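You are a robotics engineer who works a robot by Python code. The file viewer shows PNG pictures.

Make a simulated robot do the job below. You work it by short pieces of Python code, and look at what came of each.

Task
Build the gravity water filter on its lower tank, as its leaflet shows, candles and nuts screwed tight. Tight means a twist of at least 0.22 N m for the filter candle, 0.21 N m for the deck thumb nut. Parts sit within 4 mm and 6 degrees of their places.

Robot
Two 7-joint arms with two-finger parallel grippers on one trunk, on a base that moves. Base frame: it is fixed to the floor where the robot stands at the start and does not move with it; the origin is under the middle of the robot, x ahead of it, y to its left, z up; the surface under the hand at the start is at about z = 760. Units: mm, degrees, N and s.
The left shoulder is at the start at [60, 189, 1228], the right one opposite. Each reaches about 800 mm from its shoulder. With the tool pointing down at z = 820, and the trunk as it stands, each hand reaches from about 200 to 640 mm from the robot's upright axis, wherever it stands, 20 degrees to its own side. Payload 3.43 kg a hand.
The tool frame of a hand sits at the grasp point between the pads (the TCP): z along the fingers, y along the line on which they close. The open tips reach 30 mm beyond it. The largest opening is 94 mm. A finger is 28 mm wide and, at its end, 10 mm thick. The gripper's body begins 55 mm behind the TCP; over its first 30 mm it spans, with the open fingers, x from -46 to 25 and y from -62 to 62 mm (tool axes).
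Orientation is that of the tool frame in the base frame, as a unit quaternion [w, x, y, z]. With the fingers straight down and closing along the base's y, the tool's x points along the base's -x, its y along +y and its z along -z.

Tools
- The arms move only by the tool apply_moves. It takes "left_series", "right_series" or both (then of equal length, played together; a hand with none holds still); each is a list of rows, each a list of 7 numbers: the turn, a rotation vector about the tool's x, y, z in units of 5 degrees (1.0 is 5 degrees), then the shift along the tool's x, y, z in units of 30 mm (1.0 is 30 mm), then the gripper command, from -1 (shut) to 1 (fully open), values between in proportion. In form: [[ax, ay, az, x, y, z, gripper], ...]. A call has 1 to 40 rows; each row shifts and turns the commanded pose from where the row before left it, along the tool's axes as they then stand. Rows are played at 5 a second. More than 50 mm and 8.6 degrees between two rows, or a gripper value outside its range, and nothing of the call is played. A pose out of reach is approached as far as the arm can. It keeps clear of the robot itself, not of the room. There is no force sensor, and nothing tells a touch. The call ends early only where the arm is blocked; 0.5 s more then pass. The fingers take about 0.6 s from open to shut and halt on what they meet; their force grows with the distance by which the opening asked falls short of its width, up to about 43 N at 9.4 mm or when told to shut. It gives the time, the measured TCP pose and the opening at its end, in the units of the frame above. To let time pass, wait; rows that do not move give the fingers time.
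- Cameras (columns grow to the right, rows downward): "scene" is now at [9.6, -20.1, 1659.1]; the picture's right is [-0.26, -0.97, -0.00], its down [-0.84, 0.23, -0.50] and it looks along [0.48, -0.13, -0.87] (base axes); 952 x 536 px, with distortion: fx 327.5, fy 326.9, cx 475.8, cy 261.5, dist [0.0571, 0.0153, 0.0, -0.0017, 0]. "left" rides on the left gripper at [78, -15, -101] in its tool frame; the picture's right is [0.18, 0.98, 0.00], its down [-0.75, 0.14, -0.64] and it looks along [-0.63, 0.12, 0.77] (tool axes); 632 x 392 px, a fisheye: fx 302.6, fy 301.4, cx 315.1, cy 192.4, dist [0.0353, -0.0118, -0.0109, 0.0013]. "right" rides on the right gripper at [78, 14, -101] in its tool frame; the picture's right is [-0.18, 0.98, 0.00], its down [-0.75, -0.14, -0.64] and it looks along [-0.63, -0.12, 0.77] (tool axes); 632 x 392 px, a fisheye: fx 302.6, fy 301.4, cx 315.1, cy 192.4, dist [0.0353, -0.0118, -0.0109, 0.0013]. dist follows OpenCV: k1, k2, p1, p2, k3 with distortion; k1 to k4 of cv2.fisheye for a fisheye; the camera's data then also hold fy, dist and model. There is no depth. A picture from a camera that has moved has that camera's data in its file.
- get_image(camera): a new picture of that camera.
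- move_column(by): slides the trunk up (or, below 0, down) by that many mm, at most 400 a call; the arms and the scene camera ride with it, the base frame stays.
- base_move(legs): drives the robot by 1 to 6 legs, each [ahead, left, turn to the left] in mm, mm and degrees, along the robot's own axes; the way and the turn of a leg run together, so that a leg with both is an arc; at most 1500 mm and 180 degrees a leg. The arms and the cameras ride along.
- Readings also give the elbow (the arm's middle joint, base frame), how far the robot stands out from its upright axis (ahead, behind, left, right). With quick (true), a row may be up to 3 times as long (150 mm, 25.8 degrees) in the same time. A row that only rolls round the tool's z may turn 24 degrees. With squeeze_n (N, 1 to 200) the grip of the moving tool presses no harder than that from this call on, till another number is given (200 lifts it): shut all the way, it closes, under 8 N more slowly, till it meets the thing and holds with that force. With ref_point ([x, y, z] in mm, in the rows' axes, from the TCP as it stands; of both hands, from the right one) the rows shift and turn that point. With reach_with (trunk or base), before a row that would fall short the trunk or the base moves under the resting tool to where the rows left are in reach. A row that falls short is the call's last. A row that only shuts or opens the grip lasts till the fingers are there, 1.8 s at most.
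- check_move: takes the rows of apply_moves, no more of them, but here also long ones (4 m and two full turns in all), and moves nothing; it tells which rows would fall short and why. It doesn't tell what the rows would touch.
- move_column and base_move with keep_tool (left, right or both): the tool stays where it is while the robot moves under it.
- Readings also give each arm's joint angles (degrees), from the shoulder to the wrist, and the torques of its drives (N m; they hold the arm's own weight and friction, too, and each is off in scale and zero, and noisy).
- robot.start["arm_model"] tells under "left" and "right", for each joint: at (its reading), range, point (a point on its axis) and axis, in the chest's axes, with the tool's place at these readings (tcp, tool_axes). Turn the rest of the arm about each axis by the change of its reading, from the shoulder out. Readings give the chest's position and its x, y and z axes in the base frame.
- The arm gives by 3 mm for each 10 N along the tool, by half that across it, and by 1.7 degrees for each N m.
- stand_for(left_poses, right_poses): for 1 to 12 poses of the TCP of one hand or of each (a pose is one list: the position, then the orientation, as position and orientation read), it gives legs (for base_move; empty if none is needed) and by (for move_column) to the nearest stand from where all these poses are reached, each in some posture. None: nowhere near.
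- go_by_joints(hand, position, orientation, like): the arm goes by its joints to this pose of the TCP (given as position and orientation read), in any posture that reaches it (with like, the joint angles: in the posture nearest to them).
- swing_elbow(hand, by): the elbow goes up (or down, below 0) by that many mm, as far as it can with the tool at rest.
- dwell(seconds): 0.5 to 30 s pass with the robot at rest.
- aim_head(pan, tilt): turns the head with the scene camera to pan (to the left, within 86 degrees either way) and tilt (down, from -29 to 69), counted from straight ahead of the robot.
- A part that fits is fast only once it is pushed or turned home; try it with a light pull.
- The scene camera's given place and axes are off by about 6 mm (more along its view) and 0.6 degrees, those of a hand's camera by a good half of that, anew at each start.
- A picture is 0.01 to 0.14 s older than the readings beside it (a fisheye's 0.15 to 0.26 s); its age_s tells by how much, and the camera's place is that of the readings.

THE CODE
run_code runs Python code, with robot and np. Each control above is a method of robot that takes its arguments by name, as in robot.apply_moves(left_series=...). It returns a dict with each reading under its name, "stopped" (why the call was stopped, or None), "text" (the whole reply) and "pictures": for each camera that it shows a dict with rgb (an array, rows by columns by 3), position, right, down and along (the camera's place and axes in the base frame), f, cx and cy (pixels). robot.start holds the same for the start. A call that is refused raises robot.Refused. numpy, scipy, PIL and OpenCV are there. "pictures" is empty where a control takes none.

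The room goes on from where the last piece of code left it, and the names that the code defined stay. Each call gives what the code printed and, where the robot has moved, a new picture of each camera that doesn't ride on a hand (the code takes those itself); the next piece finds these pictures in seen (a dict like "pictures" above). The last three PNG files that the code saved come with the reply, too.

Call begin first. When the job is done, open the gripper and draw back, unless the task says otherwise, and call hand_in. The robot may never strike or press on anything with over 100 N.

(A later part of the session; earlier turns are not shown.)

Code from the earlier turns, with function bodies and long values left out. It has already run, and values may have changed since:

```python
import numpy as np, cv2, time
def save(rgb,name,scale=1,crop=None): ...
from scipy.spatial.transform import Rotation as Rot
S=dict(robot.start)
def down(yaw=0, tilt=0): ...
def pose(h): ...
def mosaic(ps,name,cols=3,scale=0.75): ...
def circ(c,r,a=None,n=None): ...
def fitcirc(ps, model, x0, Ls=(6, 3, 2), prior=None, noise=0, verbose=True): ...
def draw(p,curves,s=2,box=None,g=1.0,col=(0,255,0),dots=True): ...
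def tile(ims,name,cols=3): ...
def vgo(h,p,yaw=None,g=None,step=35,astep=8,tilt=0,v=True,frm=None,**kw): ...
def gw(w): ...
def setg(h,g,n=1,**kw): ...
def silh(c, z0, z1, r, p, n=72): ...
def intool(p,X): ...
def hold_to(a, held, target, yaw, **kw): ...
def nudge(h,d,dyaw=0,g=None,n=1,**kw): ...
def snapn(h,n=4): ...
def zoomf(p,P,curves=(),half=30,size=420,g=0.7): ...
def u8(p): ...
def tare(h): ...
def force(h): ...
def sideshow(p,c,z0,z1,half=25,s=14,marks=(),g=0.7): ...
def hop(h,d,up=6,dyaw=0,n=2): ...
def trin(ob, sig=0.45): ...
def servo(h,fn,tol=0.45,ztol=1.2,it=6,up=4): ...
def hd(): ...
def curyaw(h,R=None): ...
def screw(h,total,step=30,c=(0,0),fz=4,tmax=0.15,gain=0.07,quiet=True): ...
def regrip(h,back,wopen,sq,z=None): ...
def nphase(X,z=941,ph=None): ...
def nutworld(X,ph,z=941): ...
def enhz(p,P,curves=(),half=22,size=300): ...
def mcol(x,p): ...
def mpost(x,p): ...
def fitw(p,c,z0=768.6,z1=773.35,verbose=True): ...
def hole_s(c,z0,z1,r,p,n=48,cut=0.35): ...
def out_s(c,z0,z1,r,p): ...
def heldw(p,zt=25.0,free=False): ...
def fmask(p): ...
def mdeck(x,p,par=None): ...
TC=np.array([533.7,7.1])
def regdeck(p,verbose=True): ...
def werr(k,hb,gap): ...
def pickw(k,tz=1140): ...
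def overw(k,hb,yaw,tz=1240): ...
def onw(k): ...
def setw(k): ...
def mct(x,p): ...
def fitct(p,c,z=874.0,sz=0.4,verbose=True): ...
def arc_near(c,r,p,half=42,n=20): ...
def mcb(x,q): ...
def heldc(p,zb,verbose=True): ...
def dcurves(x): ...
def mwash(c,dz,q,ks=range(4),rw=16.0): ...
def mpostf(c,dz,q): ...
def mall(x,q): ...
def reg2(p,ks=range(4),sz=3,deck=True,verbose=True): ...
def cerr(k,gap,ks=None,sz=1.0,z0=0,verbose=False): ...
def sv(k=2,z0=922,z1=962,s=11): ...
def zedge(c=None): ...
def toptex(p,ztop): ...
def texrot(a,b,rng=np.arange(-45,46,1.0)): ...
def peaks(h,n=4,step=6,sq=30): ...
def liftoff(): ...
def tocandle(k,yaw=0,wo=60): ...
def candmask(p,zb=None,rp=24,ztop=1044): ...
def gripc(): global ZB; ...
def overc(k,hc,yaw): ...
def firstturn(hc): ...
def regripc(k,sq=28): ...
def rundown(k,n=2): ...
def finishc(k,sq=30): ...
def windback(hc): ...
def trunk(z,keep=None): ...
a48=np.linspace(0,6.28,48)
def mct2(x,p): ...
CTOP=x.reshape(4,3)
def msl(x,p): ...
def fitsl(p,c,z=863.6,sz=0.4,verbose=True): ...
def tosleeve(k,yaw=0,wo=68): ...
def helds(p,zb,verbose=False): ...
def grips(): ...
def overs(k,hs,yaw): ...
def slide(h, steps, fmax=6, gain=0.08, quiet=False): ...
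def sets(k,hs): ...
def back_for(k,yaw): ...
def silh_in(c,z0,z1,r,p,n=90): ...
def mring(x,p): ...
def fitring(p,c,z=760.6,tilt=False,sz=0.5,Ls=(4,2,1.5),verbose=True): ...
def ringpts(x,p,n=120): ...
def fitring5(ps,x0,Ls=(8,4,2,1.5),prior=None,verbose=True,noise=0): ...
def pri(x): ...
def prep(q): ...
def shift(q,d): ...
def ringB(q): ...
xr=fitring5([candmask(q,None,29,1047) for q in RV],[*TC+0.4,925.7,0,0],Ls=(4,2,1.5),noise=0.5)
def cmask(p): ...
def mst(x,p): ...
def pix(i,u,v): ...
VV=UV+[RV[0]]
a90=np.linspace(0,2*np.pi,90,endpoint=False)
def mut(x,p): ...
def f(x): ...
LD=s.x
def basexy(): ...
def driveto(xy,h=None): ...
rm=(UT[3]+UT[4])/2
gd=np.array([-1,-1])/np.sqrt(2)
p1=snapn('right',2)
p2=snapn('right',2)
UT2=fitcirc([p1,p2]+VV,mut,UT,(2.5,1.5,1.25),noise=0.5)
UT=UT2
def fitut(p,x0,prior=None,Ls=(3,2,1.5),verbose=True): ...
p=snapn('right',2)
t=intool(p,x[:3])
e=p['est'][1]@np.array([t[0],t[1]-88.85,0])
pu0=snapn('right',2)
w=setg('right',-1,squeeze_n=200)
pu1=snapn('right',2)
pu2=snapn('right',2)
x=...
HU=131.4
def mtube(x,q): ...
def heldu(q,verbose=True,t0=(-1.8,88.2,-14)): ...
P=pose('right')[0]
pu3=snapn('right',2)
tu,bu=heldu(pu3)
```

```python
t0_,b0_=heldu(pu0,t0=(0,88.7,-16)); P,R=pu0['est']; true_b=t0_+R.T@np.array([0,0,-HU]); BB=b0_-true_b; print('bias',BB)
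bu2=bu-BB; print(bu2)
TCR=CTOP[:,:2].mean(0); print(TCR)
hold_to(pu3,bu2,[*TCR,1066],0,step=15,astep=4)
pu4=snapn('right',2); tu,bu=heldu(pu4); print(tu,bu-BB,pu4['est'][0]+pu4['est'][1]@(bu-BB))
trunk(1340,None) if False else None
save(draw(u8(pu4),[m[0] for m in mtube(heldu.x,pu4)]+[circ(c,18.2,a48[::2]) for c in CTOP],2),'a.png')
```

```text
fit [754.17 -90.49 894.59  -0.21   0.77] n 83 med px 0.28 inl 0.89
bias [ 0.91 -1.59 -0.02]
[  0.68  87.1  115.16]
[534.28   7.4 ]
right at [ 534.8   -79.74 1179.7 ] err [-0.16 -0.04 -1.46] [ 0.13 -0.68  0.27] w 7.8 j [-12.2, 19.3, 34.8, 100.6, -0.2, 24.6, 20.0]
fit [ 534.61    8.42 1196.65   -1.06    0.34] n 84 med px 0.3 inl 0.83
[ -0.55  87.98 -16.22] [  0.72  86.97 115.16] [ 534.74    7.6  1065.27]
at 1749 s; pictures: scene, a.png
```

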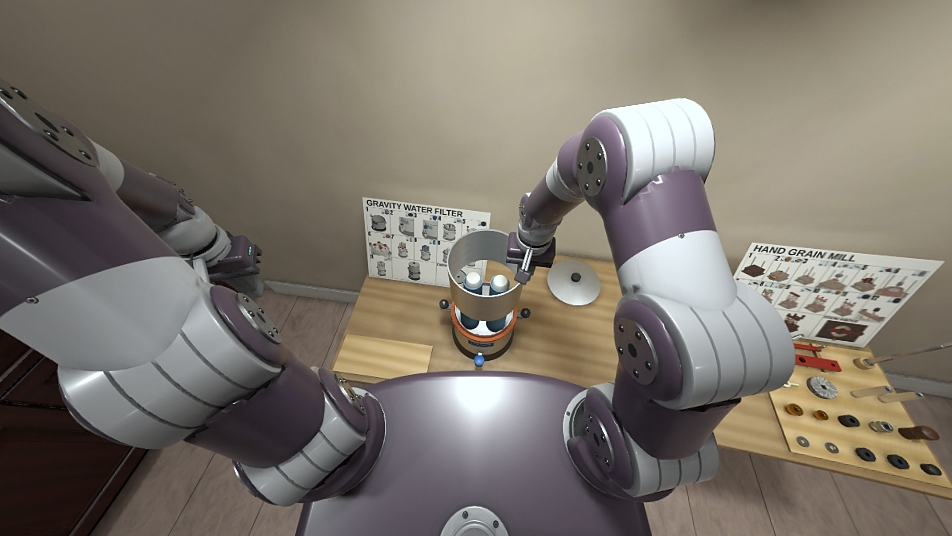

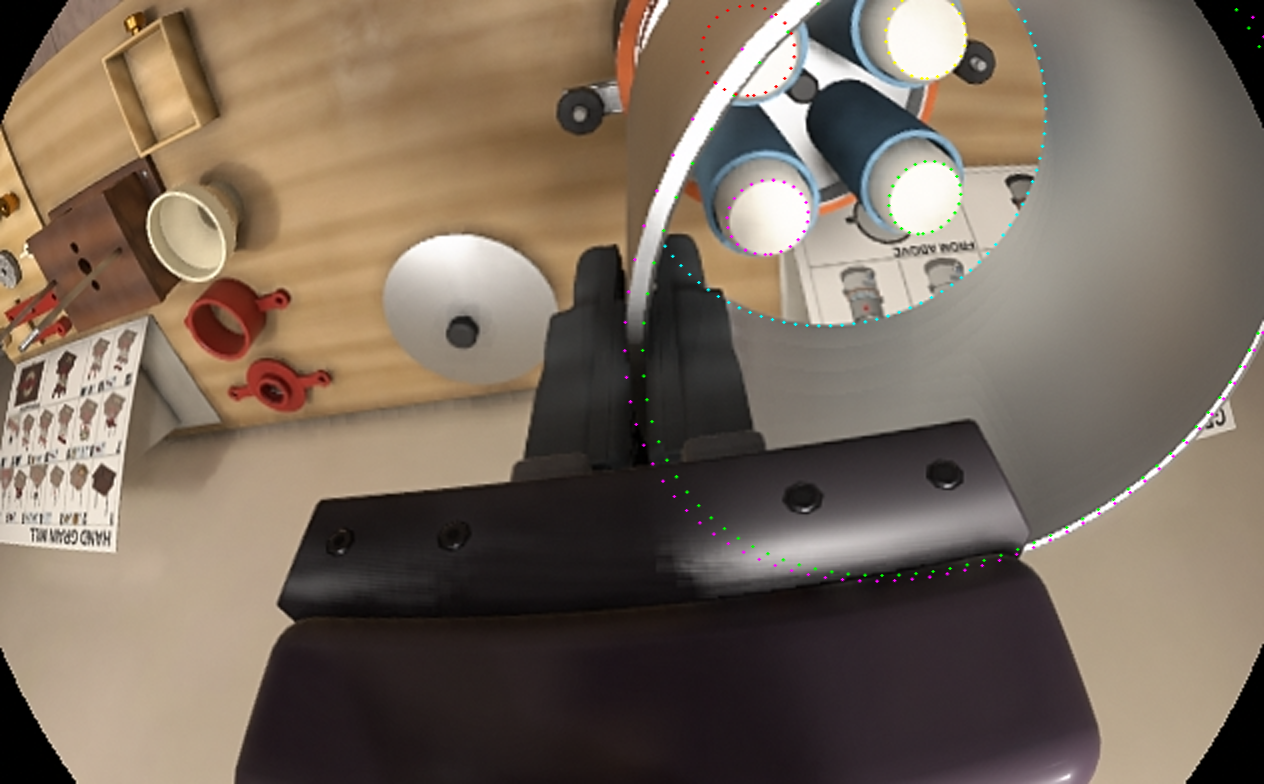

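```python
bu2=bu-BB
assert slide('right',[10,10,10,10,10],fmax=3)
trunk(S['chest position'][2]-40); print(force('right'))
P,R=pose('right'); zb=(P+R@bu2)[2]; print(zb)
assert slide('right',[(zb-953)/3]*3,fmax=3)
vgo('left',[420,280,1080],-40,g=1,v=False)
vgo('left',[480,185,985],-65)
pl=snapn('left',2); pr=snapn('right',2); tu,bu=heldu(pr); cb=pr['est'][0]+pr['est'][1]@(bu-BB); print(bu-BB,cb)
tile([draw(u8(pl),[circ(cb,91,a90),circ([*TC,945],84.8,a90)],2.4,(130,0,490,250),0.7),draw(u8(pl),[],2.4,(130,0,490,250),0.7)],'a.png',2)
```

```text
[[ 534.6  -79.8 1169.6    0.4   -0.4   -0.8]
 [ 534.7  -80.4 1160.    -0.4    0.5    1.2]
 [ 535.9  -79.2 1149.5    0.6   -0.2   -0.9]
 [ 534.8  -80.  1139.2   -0.2    0.    -0.5]
 [ 536.   -79.8 1129.6   -0.     0.2    0.3]]
trunk 1362.4 None [ 370.34  427.94 1240.3 ] [ 534.04  -79.71 1089.6 ]
[-0.47  0.43  1.6 ]
974.5359218806668
[[ 534.5  -79.4 1082.4    0.5   -0.3   -1.2]
 [ 534.2  -79.5 1075.8    0.1    0.     0.2]
 [ 535.1  -81.2 1068.6    0.2   -0.2   -0.3]]
left at [480.54 185.21 985.4 ] err [0.54 0.21 0.4 ] [-0.06  0.15  0.05] w 94.0 j [-5.8, 52.4, 24.6, 101.9, -3.4, 1.1, -63.7]
fit [ 537.49    8.53 1081.93    0.45    0.13] n 56 med px 0.19 inl 0.96
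[ -2.28  90.32 117.77] [538.1   11.15 950.53]
at 1762 s; pictures: scene, a.png
```

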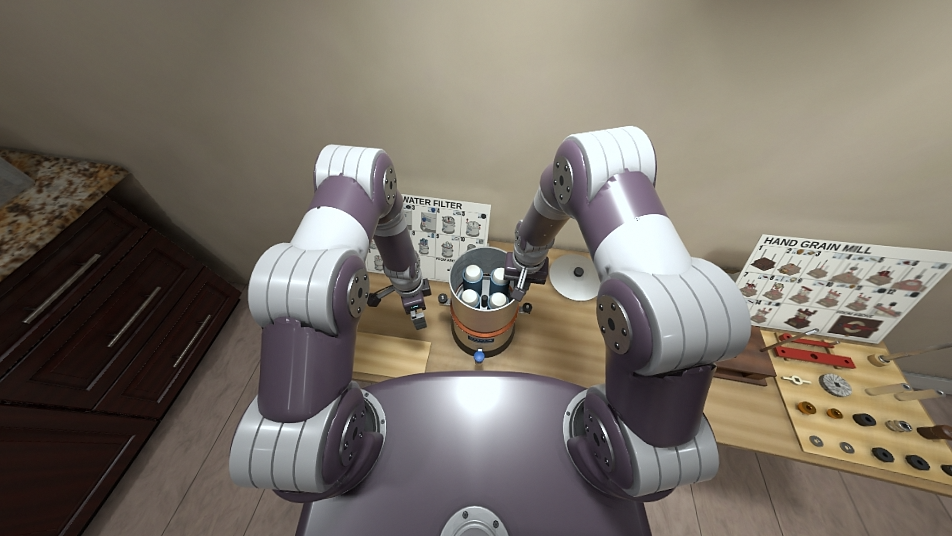

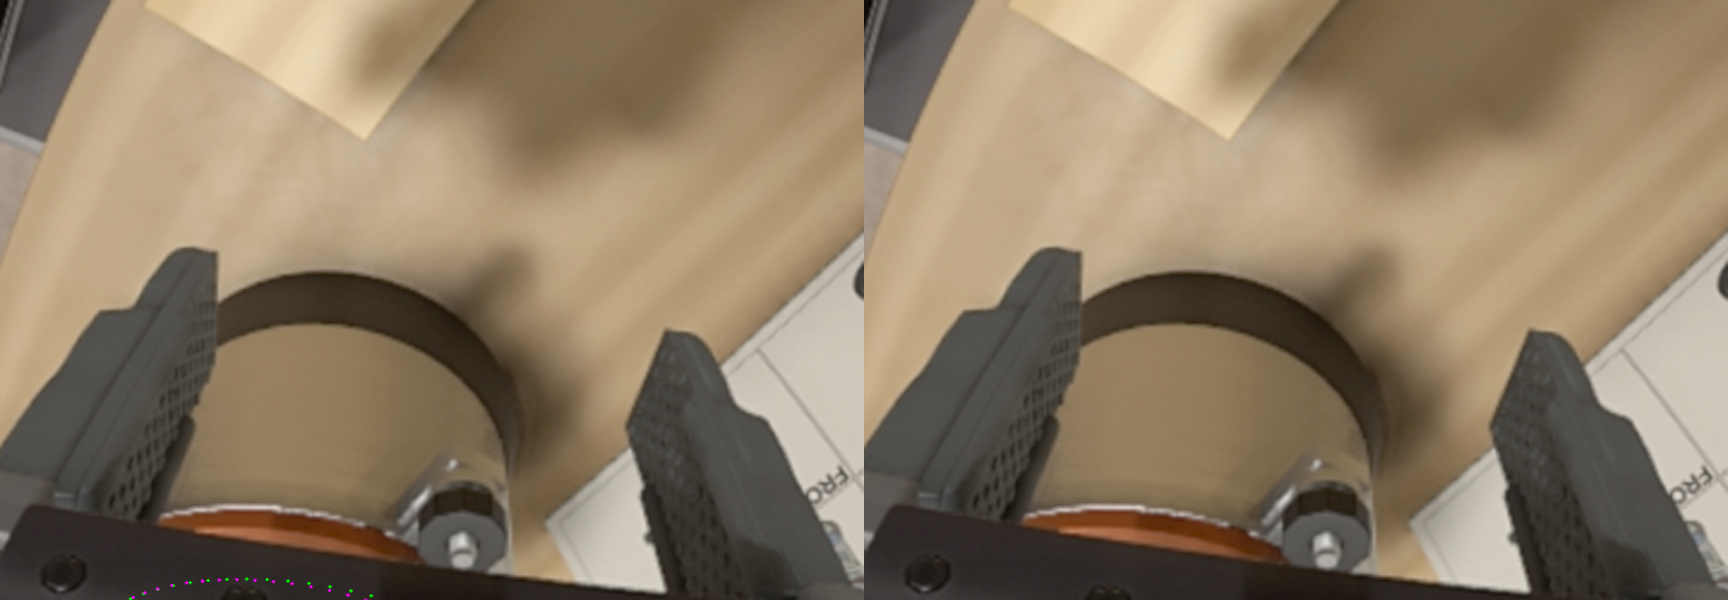

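```python
vgo('left',[500,200,1130],-30,g=-1,v=False)
vgo('left',[560,150,1135],-20)
pl=snapn('left',2); pr=snapn('right',2); cb=pr['est'][0]+pr['est'][1]@bu2; print(cb)
tile([draw(u8(pl),c,2.8,(80,0,380,220),0.7) for c in ([circ(cb,91,a90),circ([*xr[:2],932.2],97.4,a90),circ(cb+[0,0,HU],91,a90)],[])],'a.png',2)
```

```text
left at [ 560.69  149.99 1134.1 ] err [ 0.69 -0.01 -0.9 ] [0.34 0.12 0.04] w 0.1 j [-11.2, 38.7, 12.7, 99.2, -0.8, 29.3, -15.9]
[535.04   7.68 953.13]
at 1766 s; pictures: scene, a.png
```

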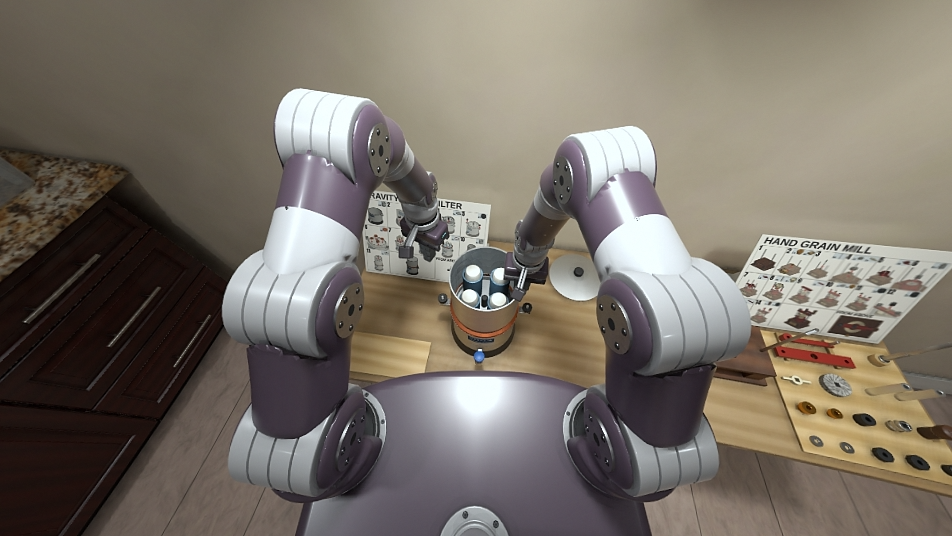

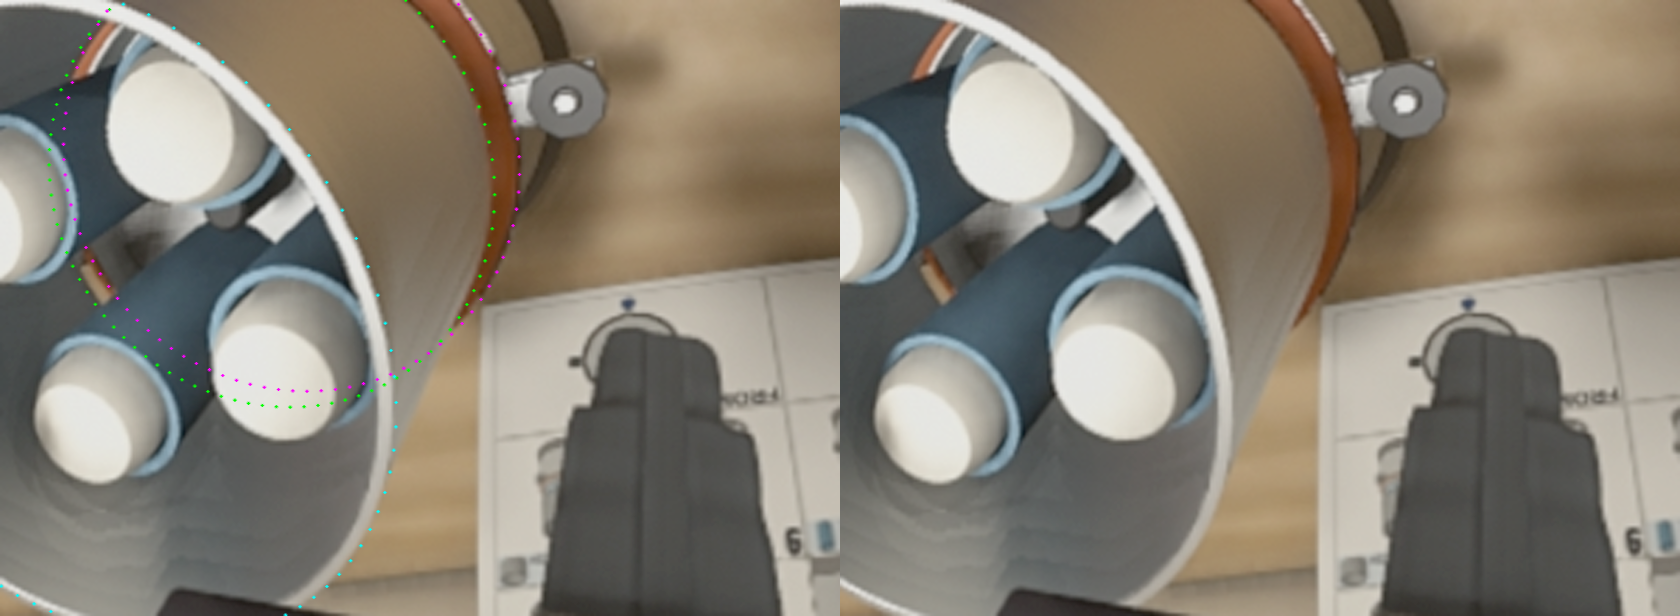

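```python
nudge('right',[-0.6,-0.2,-2],n=2)
ok=slide('right',[2]*12,fmax=5)
pr=snapn('right',2); print(pr['est'][0]+pr['est'][1]@bu2)
pl=snapn('left',2)
save(draw(u8(pl),[],2.8,(80,0,380,220),0.7),'a.png')
```

```text
[[ 534.1  -79.  1064.5   -0.3   -0.5    0.6]
 [ 533.   -80.2 1061.4    0.5   -0.2   -0.4]
 [ 532.7  -81.  1060.4   -1.     1.1    1.3]
 [ 532.5  -80.2 1057.8    0.5   -0.7   -1. ]
 [ 534.1  -79.8 1057.4   -0.1   -0.     0.1]
 [ 534.9  -79.9 1053.2    0.2   -0.4   -0.1]
 [ 532.7  -79.5 1051.2   -0.2    2.1   -0.3]
 [ 532.1  -81.  1052.5    1.2   -0.     1.6]
 [ 531.9  -80.9 1052.5   -1.1   -0.4   10. ]]
[532.01   6.65 937.66]
at 1774 s; pictures: scene, a.png
```

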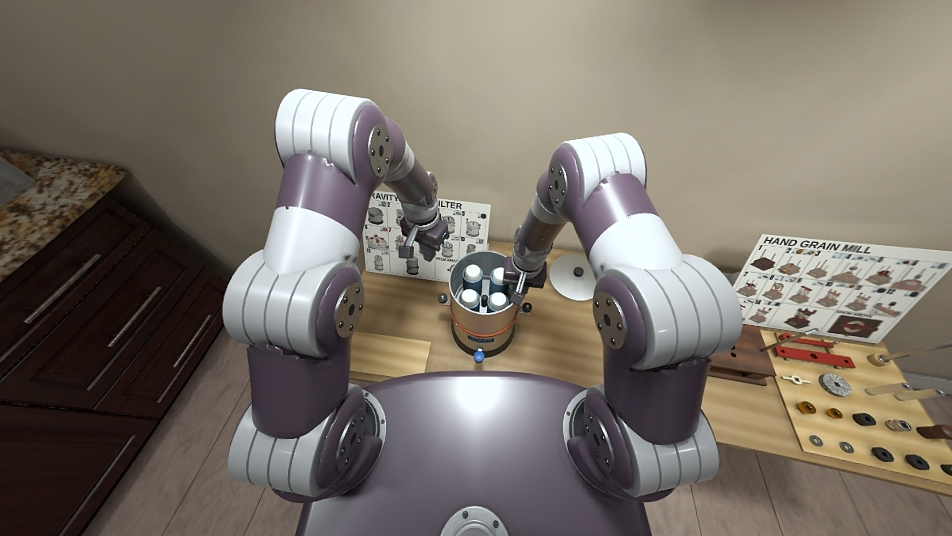

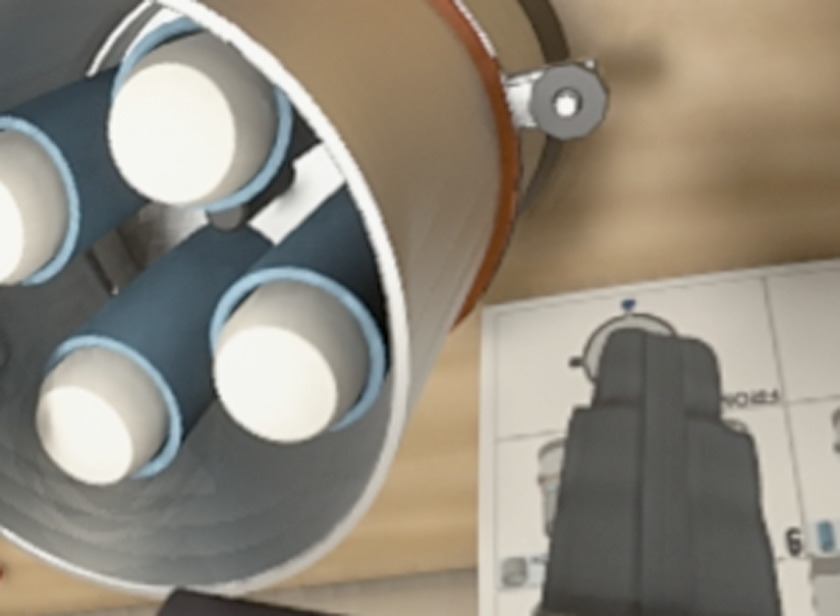

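```python
nudge('right',[0,0,1.5],n=2)
setg('right',-1,n=3,squeeze_n=5); print(force('right'))
setg('right',gw(24),n=2,squeeze_n=200)
nudge('right',[0,0,60],n=4)
vgo('left',[420,330,1230],0,v=False)
TV=[]
for (x,y,z,yw) in [(545,0,1175,0),(534,10,1175,80),(534,0,1175,-80),(520,7,1175,165)]:
    vgo('right',[x,y,z],yw,g=1,v=False); TV.append(snapn('right',2))
def mtop(x,q):
    Rr=Rot.from_rotvec([x[3],x[4],0],degrees=True).as_matrix()
    return [(circ(x[:3],UT[3],a90,Rr),circ(x[:3],UT[3]+1,a90,Rr),1),(circ(x[:3],UT[4],a90,Rr),circ(x[:3],UT[4]+1,a90,Rr),-1)]+[(circ(c+[x[5],x[6],x[7]],18.23,a48),circ(c+[x[5],x[6],x[7]],19.23,a48),0) for c in CTOP]
xt=fitcirc(TV,mtop,[*TCR,1065,0,0,0,0,0],(4,2,1.5),noise=0.5); print('tank top rel',xt[:2]-TCR-xt[5:7],xt[2]-xt[7])
tile([draw(u8(q),[m[0][::2] for m in mtop(xt,q)],1.9,(110,0,540,260),0.8) for q in TV],'a.png',2)
```

```text
[-2.16 -0.45  6.38]
fit [ 533.02    8.13 1068.27   -0.08    0.36   -0.24    0.11   -0.29] n 1128 med px 0.23 inl 0.93
tank top rel [-1.02  0.62] 1068.562752703931
at 1798 s; pictures: scene, a.png
```

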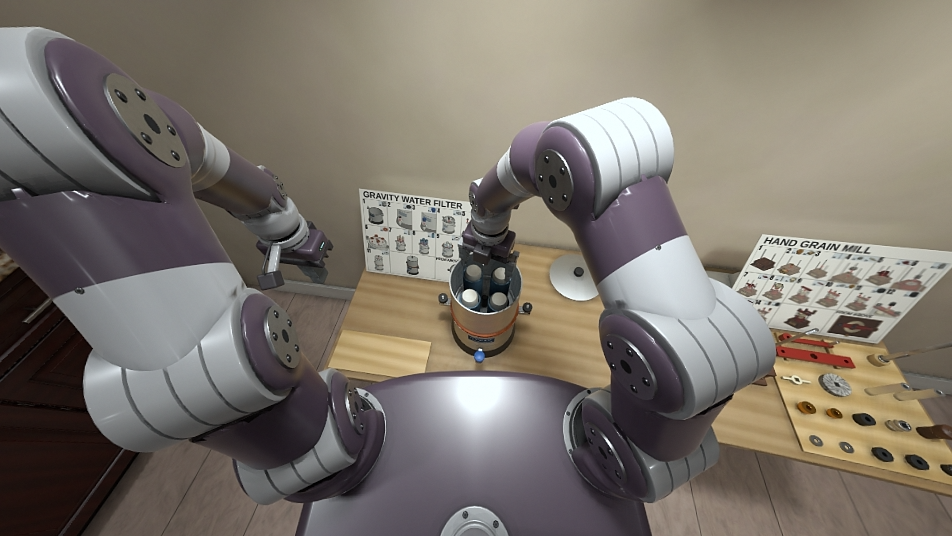

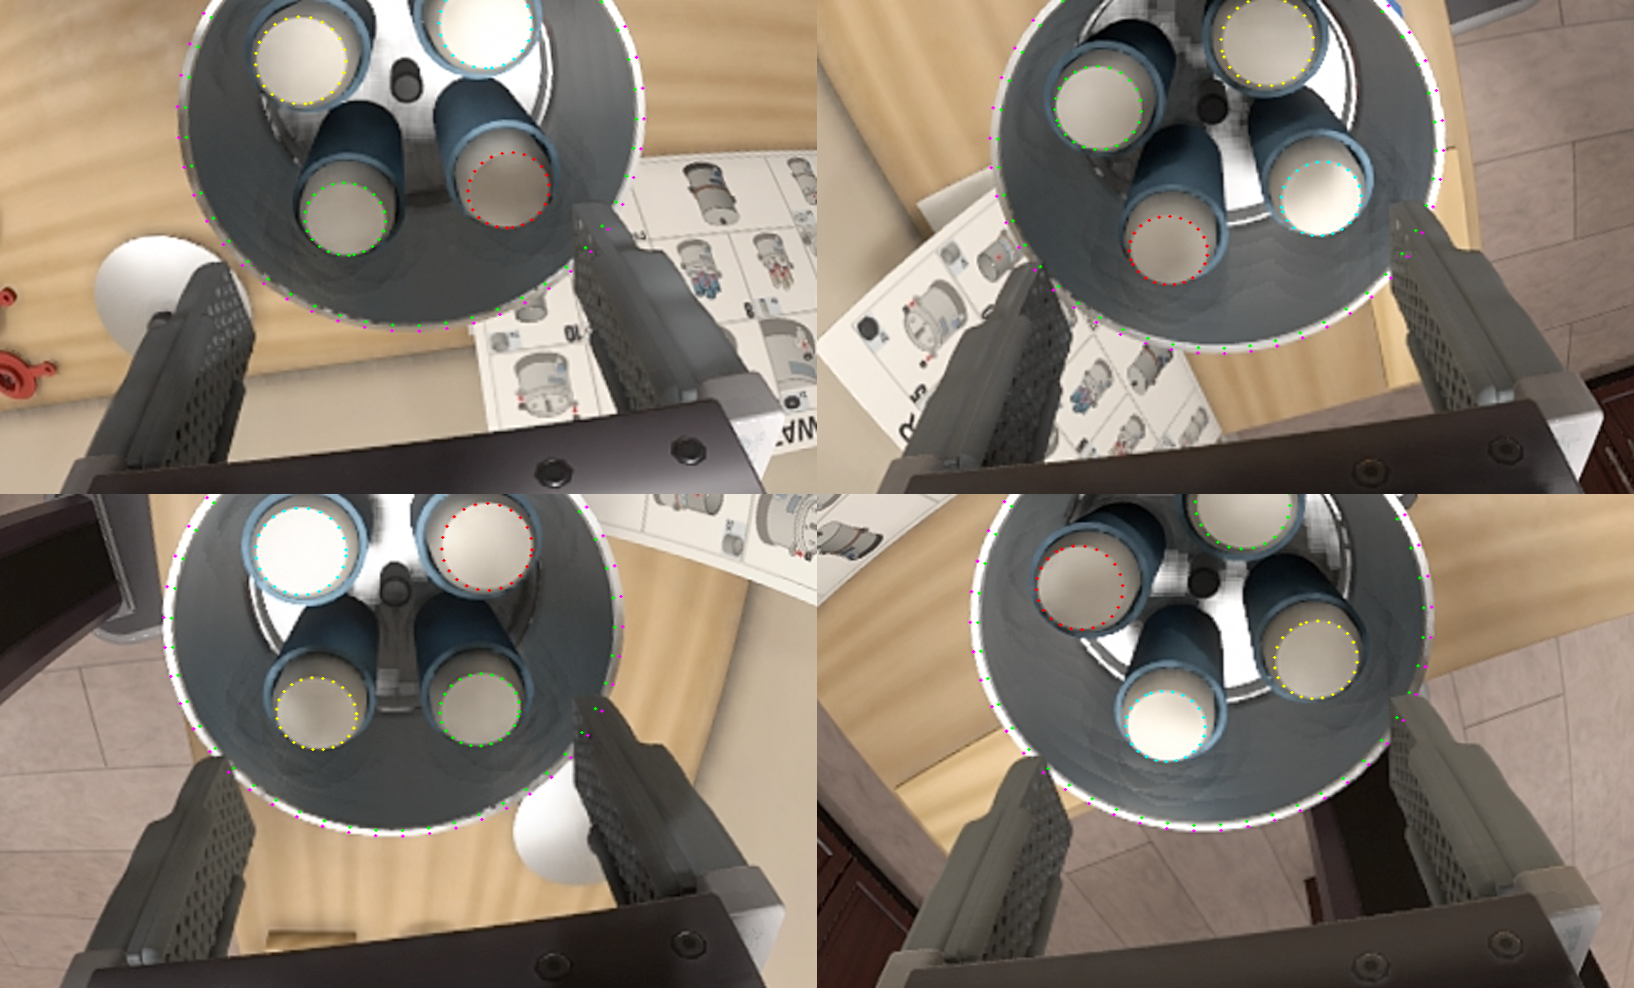

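```python
vgo('right',[600,-230,1150],42,g=-1,v=False)
trunk(1230)
JV=[]
for (x,y,z,yw) in [(603,-205,935,42),(520,-215,925,25)]:
    vgo('right',[x,y,z],yw); JV.append(snapn('right',4))
ims=[]
for q in JV:
    v=q['position'][:2]-TCR; a0=np.arctan2(v[1],v[0])
    c=TCR+91*np.array([np.cos(a0),np.sin(a0)])
    ims.append(sideshow(q,c,905,960,60,13,(),0.7))
save(np.vstack(ims),'a.png'); mosaic([u8(q) for q in JV],'b.png',2,1.2)
```

```text
trunk 1229.7 None [ 419.18  329.72 1099.1 ] [ 597.61 -229.69 1016.5 ]
right at [ 602.2  -204.26  934.3 ] err [-0.8   0.74 -0.7 ] [-0.1  -0.06 -0.13] w 0.1 j [8.3, 37.7, 33.7, 85.2, 0.0, 23.3, -42.2]
right at [ 520.24 -216.22  925.  ] err [ 0.24 -1.22  0.  ] [ 0.3  -0.12  0.24] w 0.1 j [10.6, 28.2, 42.3, 99.6, 1.9, 9.7, -29.8]
at 1808 s; pictures: scene, a.png, b.png
```

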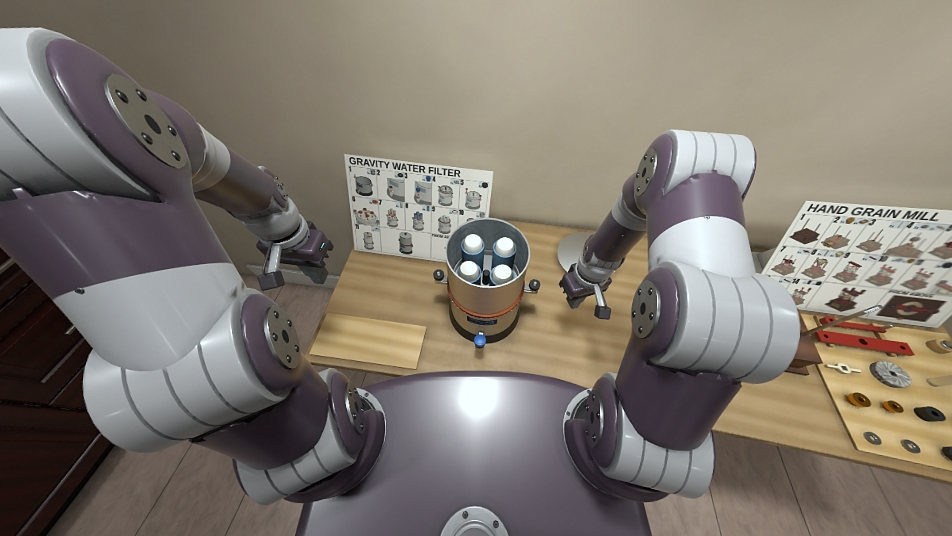

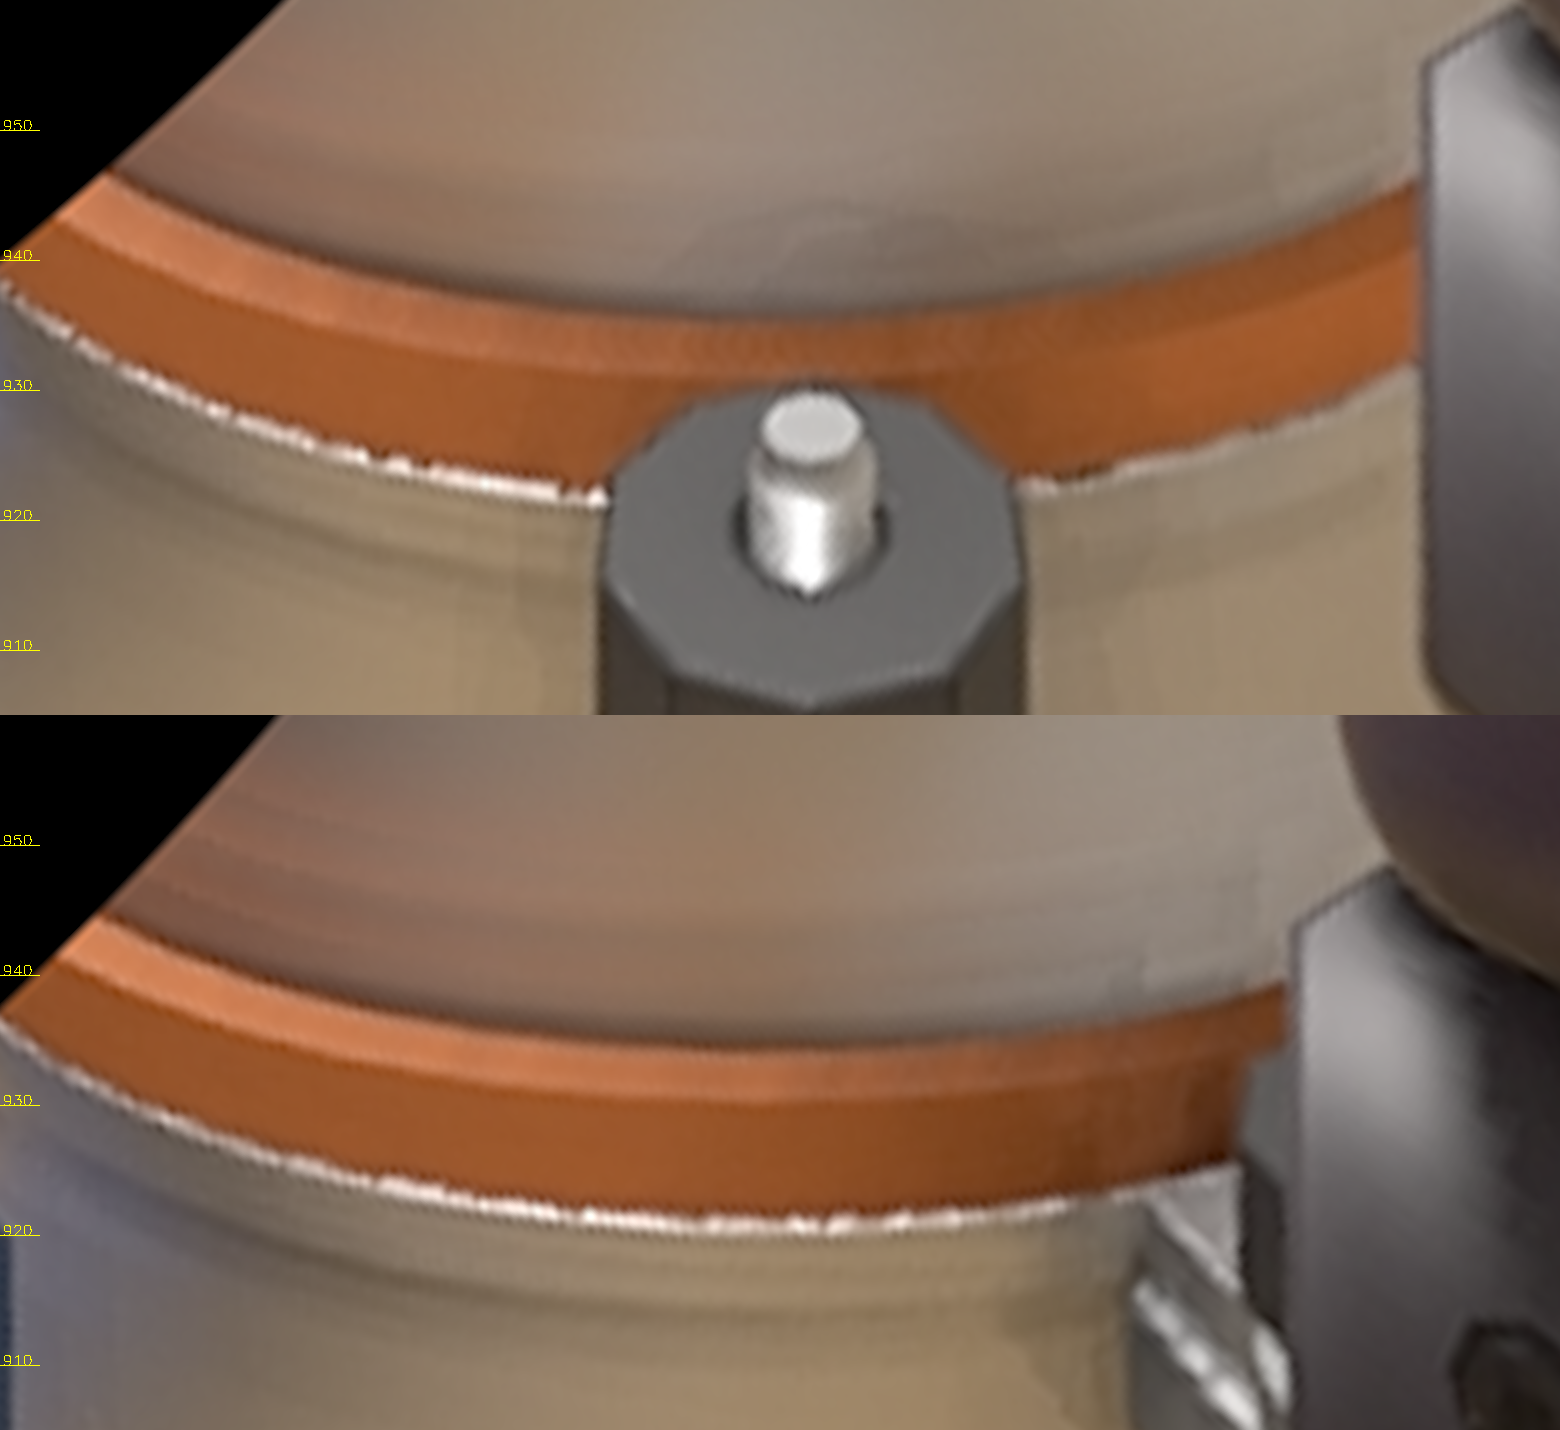

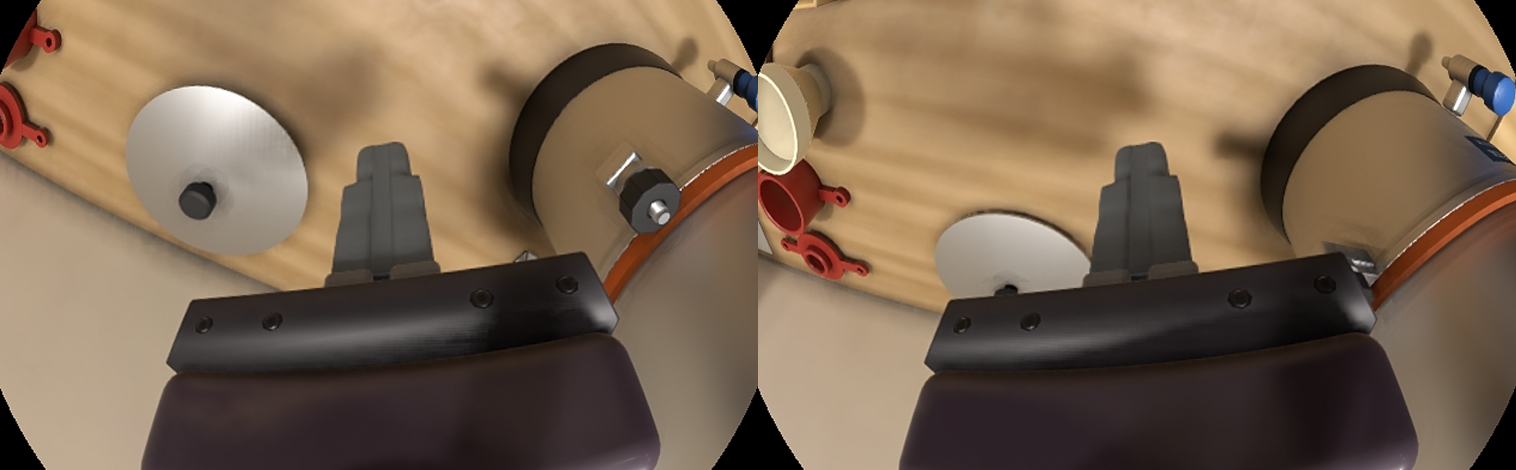

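```python
vgo('right',[540,-250,950],0,g=1,v=False)
vgo('left',[380,430,1100],20,v=False)
driveto([180,-80],8)
trunk(1180)
LV=[]
for (x,y,z,yw) in [(735,-298,910,0),(750,-290,900,70),(750,-305,900,-70),(700,-298,860,0)]:
    vgo('right',[x,y,z],yw); LV.append(snapn('right',2))
tile([draw(u8(q),[circ(LD[:3],LD[3],a48)],1.9,(110,0,540,260),0.8) for q in LV],'a.png',2)
```

```text
None [181.3 -79.4] 7.9 [ 447.5  372.3 1099.6] [ 607.42 -307.44  949.6 ]
trunk 1179.1 None [ 444.97  375.83 1049.2 ] [ 606.38 -306.13  899.5 ]
right at [ 732.54 -299.37  910.6 ] err [-2.46 -1.37  0.6 ] [0.07 0.25 0.02] w 93.8 j [12.7, 46.1, 24.4, 72.3, 0.1, 37.3, -4.9]
right at [ 750.59 -288.9   900.5 ] err [0.59 1.1  0.5 ] [ 0.33 -0.32  0.18] w 93.8 j [11.7, 50.3, 22.9, 67.7, 0.4, 38.8, -74.2]
right at [ 749.33 -305.45  900.1 ] err [-0.67 -0.45  0.1 ] [-0.27  0.25 -0.3 ] w 93.8 j [13.4, 50.5, 23.0, 66.9, -0.5, 39.7, 65.1]
right at [ 701.91 -296.88  859.1 ] err [ 1.91  1.12 -0.9 ] [-0.09 -0.13  0.02] w 93.8 j [13.1, 46.7, 30.6, 75.4, 0.2, 27.1, -5.3]
at 1825 s; pictures: scene, a.png
```

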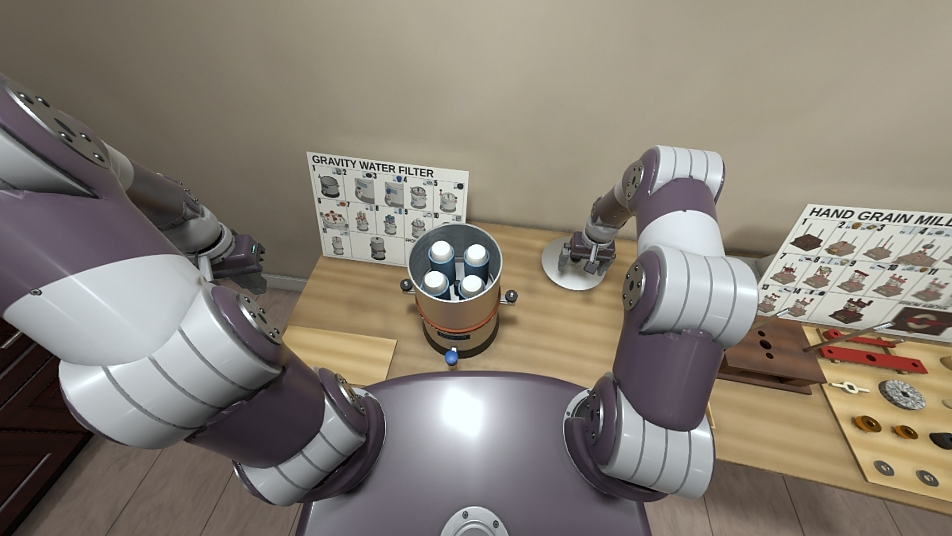

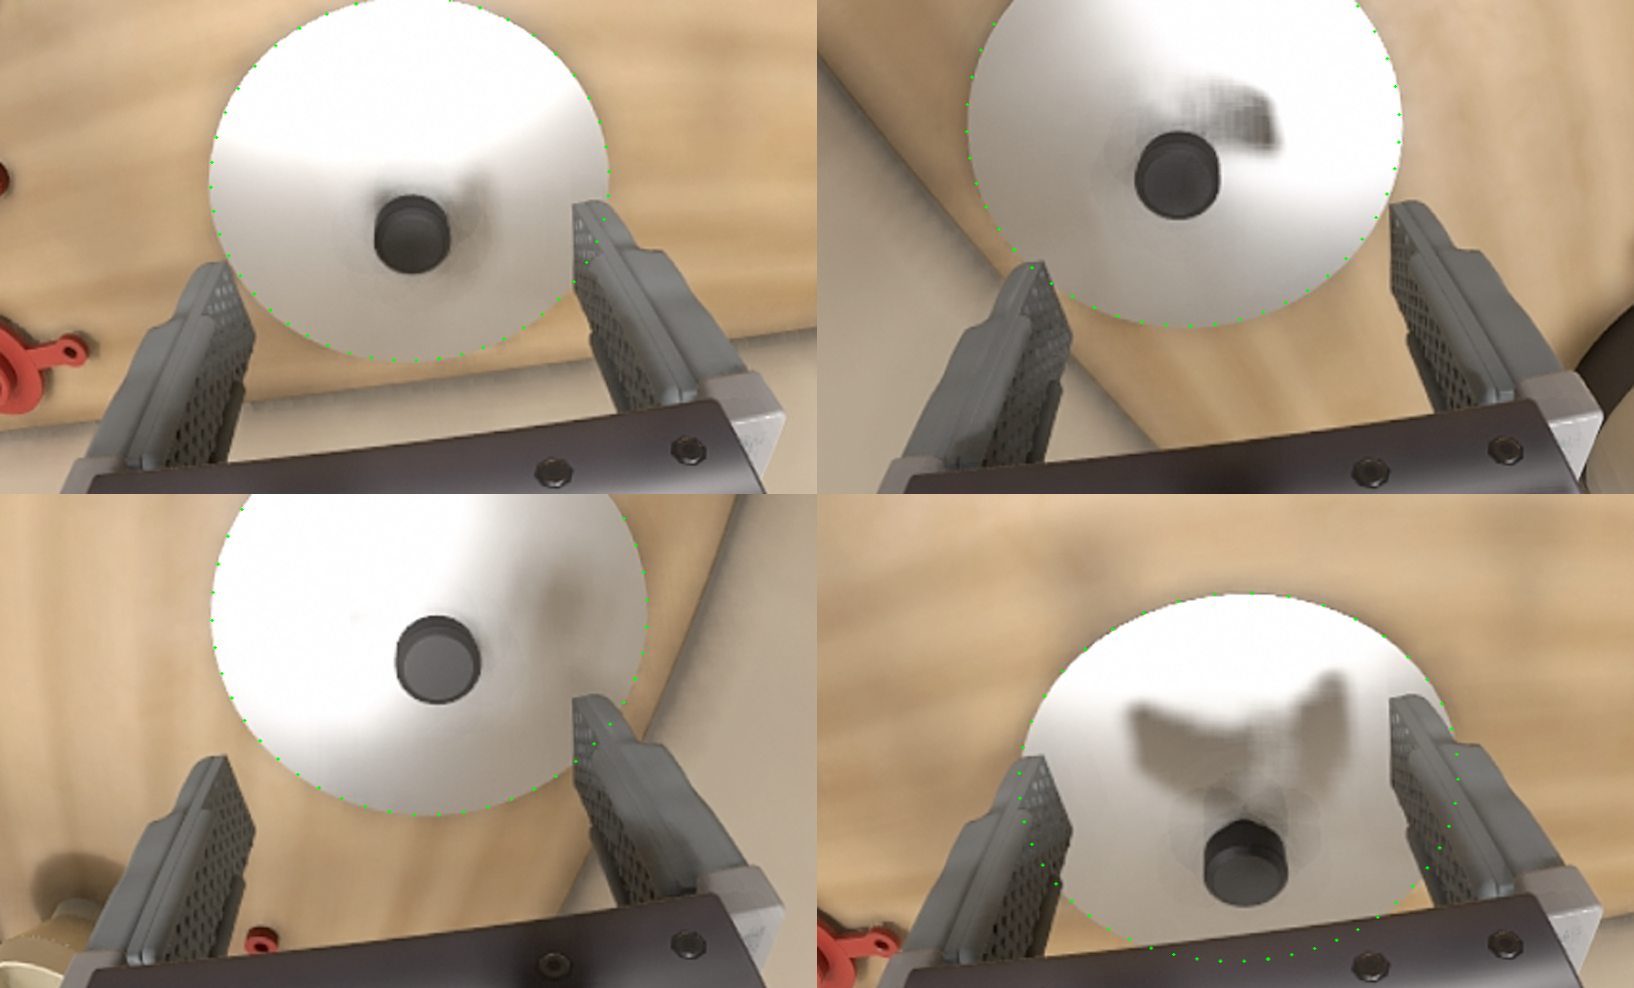

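```python
kt=[(412,239),(1178-817,183),(438,665-494),(1246-817,878-494)]
K0=trin([(q,(u/1.9+110,v/1.9)) for q,(u,v) in zip(LV,kt)])
def mlid(x,q):
    return [(circ([x[0],x[1],x[2]],x[3],a90),circ([x[0],x[1],x[2]],x[3]+1,a90),0),silh(x,x[4],x[5],x[6],q,48)+(1,)]
LX=fitcirc(LV,mlid,[*K0[:2],768,95,K0[2]-11,K0[2]-2,15],(3,2,1.5),noise=0.5); print(fitcirc.nz)
tile([zoomf(q,[*LX[:2],LX[5]-10],[mlid(LX,q)[1][0]],35,520,0.6) for q in (LV[0],LV[3],JV[0])],'a.png',3)
save(zoomf(JV[1],[*LX[:2],770],[],70,900,0.8),'b.png')
```

```text
[ 762.04 -297.55  808.81] res [1.6 0.6 0.9 0.5] sd [0.57 0.35 0.95]
fit [ 762.56 -298.06  770.24   94.69  794.4   807.46   15.72] n 420 med px 0.12 inl 0.99
[[ 0.01  0.82 -0.47]
 [ 0.2  -0.28 -0.23]
 [-0.15 -0.11  0.39]
 [-0.05 -0.02  0.27]]
at 1825 s; pictures: a.png, b.png
```

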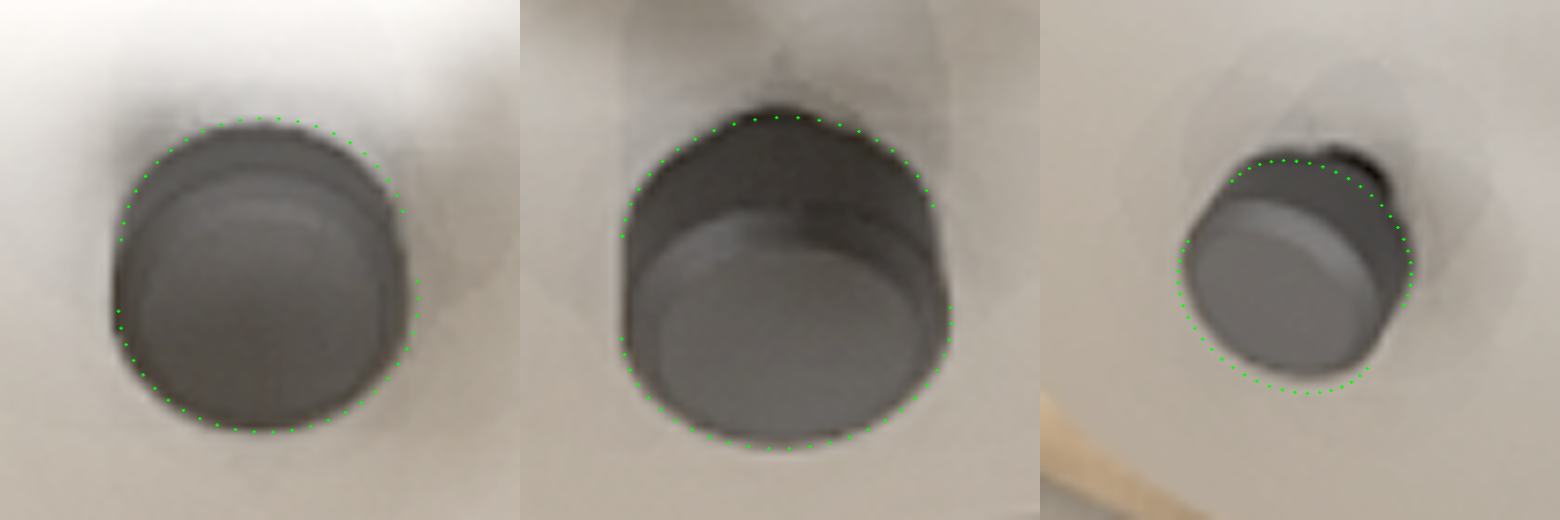

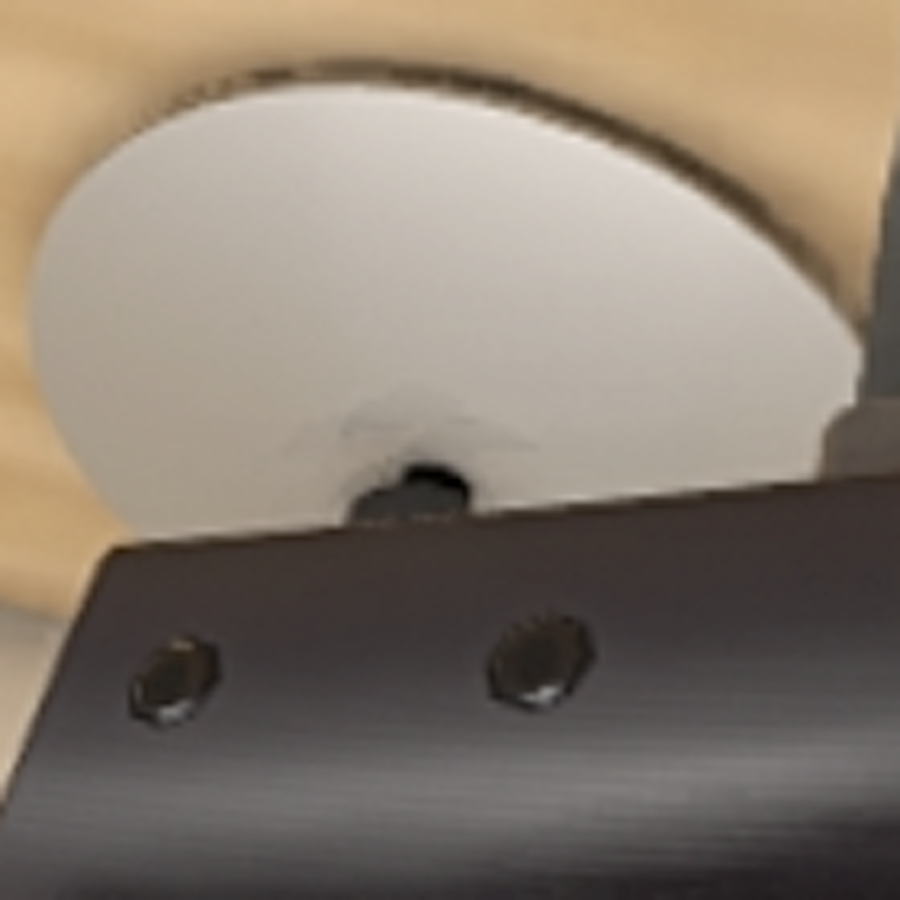

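```python
def fitlid(p,c,z,sz=0.5,verbose=True,tilt=False):
    def m(x,q): return [(circ(x,LX[3],a90),circ(x,LX[3]+1,a90),0),silh(x,x[2]+LX[4]-LX[2],x[2]+LX[5]-LX[2],LX[6],q,48)+(1,)]
    x=fitcirc([p],m,[c[0],c[1],z],(3,2,1.5),prior=lambda x:[(x[2]-z)/sz],verbose=verbose); fitlid.c=[a[0] for a in m(x,p)]; return x
vgo('right',[*LX[:2],860],0,g=gw(52),v=False)
p=snapn('right',2); x=fitlid(p,LX,LX[2])
vgo('right',[*x[:2],819.5],0,frm=p['est'],step=15)
def f(p): 
    x=fitlid(p,LX,LX[2]); return np.r_[x[:2],819.5]-p['est'][0]
p,e=servo('right',f,tol=0.6,it=3,up=4)
tare('right'); w=setg('right',-1,squeeze_n=35); print('w',w,force('right'))
pd0=snapn('right',2); print(pd0['est'][0]); ZLID=pd0['est'][0][2]-760.4
assert 28<w<34
nudge('right',[0,0,25],n=5); print(force('right'),S['right_gripper_width'])
pd1=snapn('right',2); P=pd1['est'][0]; x=fitlid(pd1,P,P[2]-ZLID+9.8); HL=intool(pd1,x); print(HL,intool(pd0,fitlid(pd0,LX,LX[2])))
save(draw(u8(pd1),fitlid.c,2),'a.png')
```

```text
fit [ 763.15 -298.89  770.22] n 101 med px 0.11 inl 1.0
right at [ 763.96 -298.34  817.7 ] err [ 0.81  0.55 -1.8 ] [-0.2  -0.15  0.38] w 52.4 j [12.5, 65.4, 21.6, 56.1, -0.1, 36.6, -4.8]
fit [ 762.98 -298.01  769.84] n 88 med px 0.14 inl 0.98
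   servo err [-0.53  0.48  0.85]
fit [ 762.15 -297.91  769.74] n 88 med px 0.15 inl 0.99
   servo err [-0.02  0.03 -0.16]
w 31.3 [ 0.5  -0.49 -1.17]
[ 762.38 -297.35  820.42]
[ 0.14  0.07 -3.1 ] 31.3
fit [ 762.09 -297.21  794.31] n 77 med px 0.16 inl 1.0
fit [ 762.54 -297.26  770.4 ] n 77 med px 0.16 inl 1.0
[-0.08  0.17 50.01] [-0.1   0.19 50.02]
at 1833 s; pictures: scene, a.png
```

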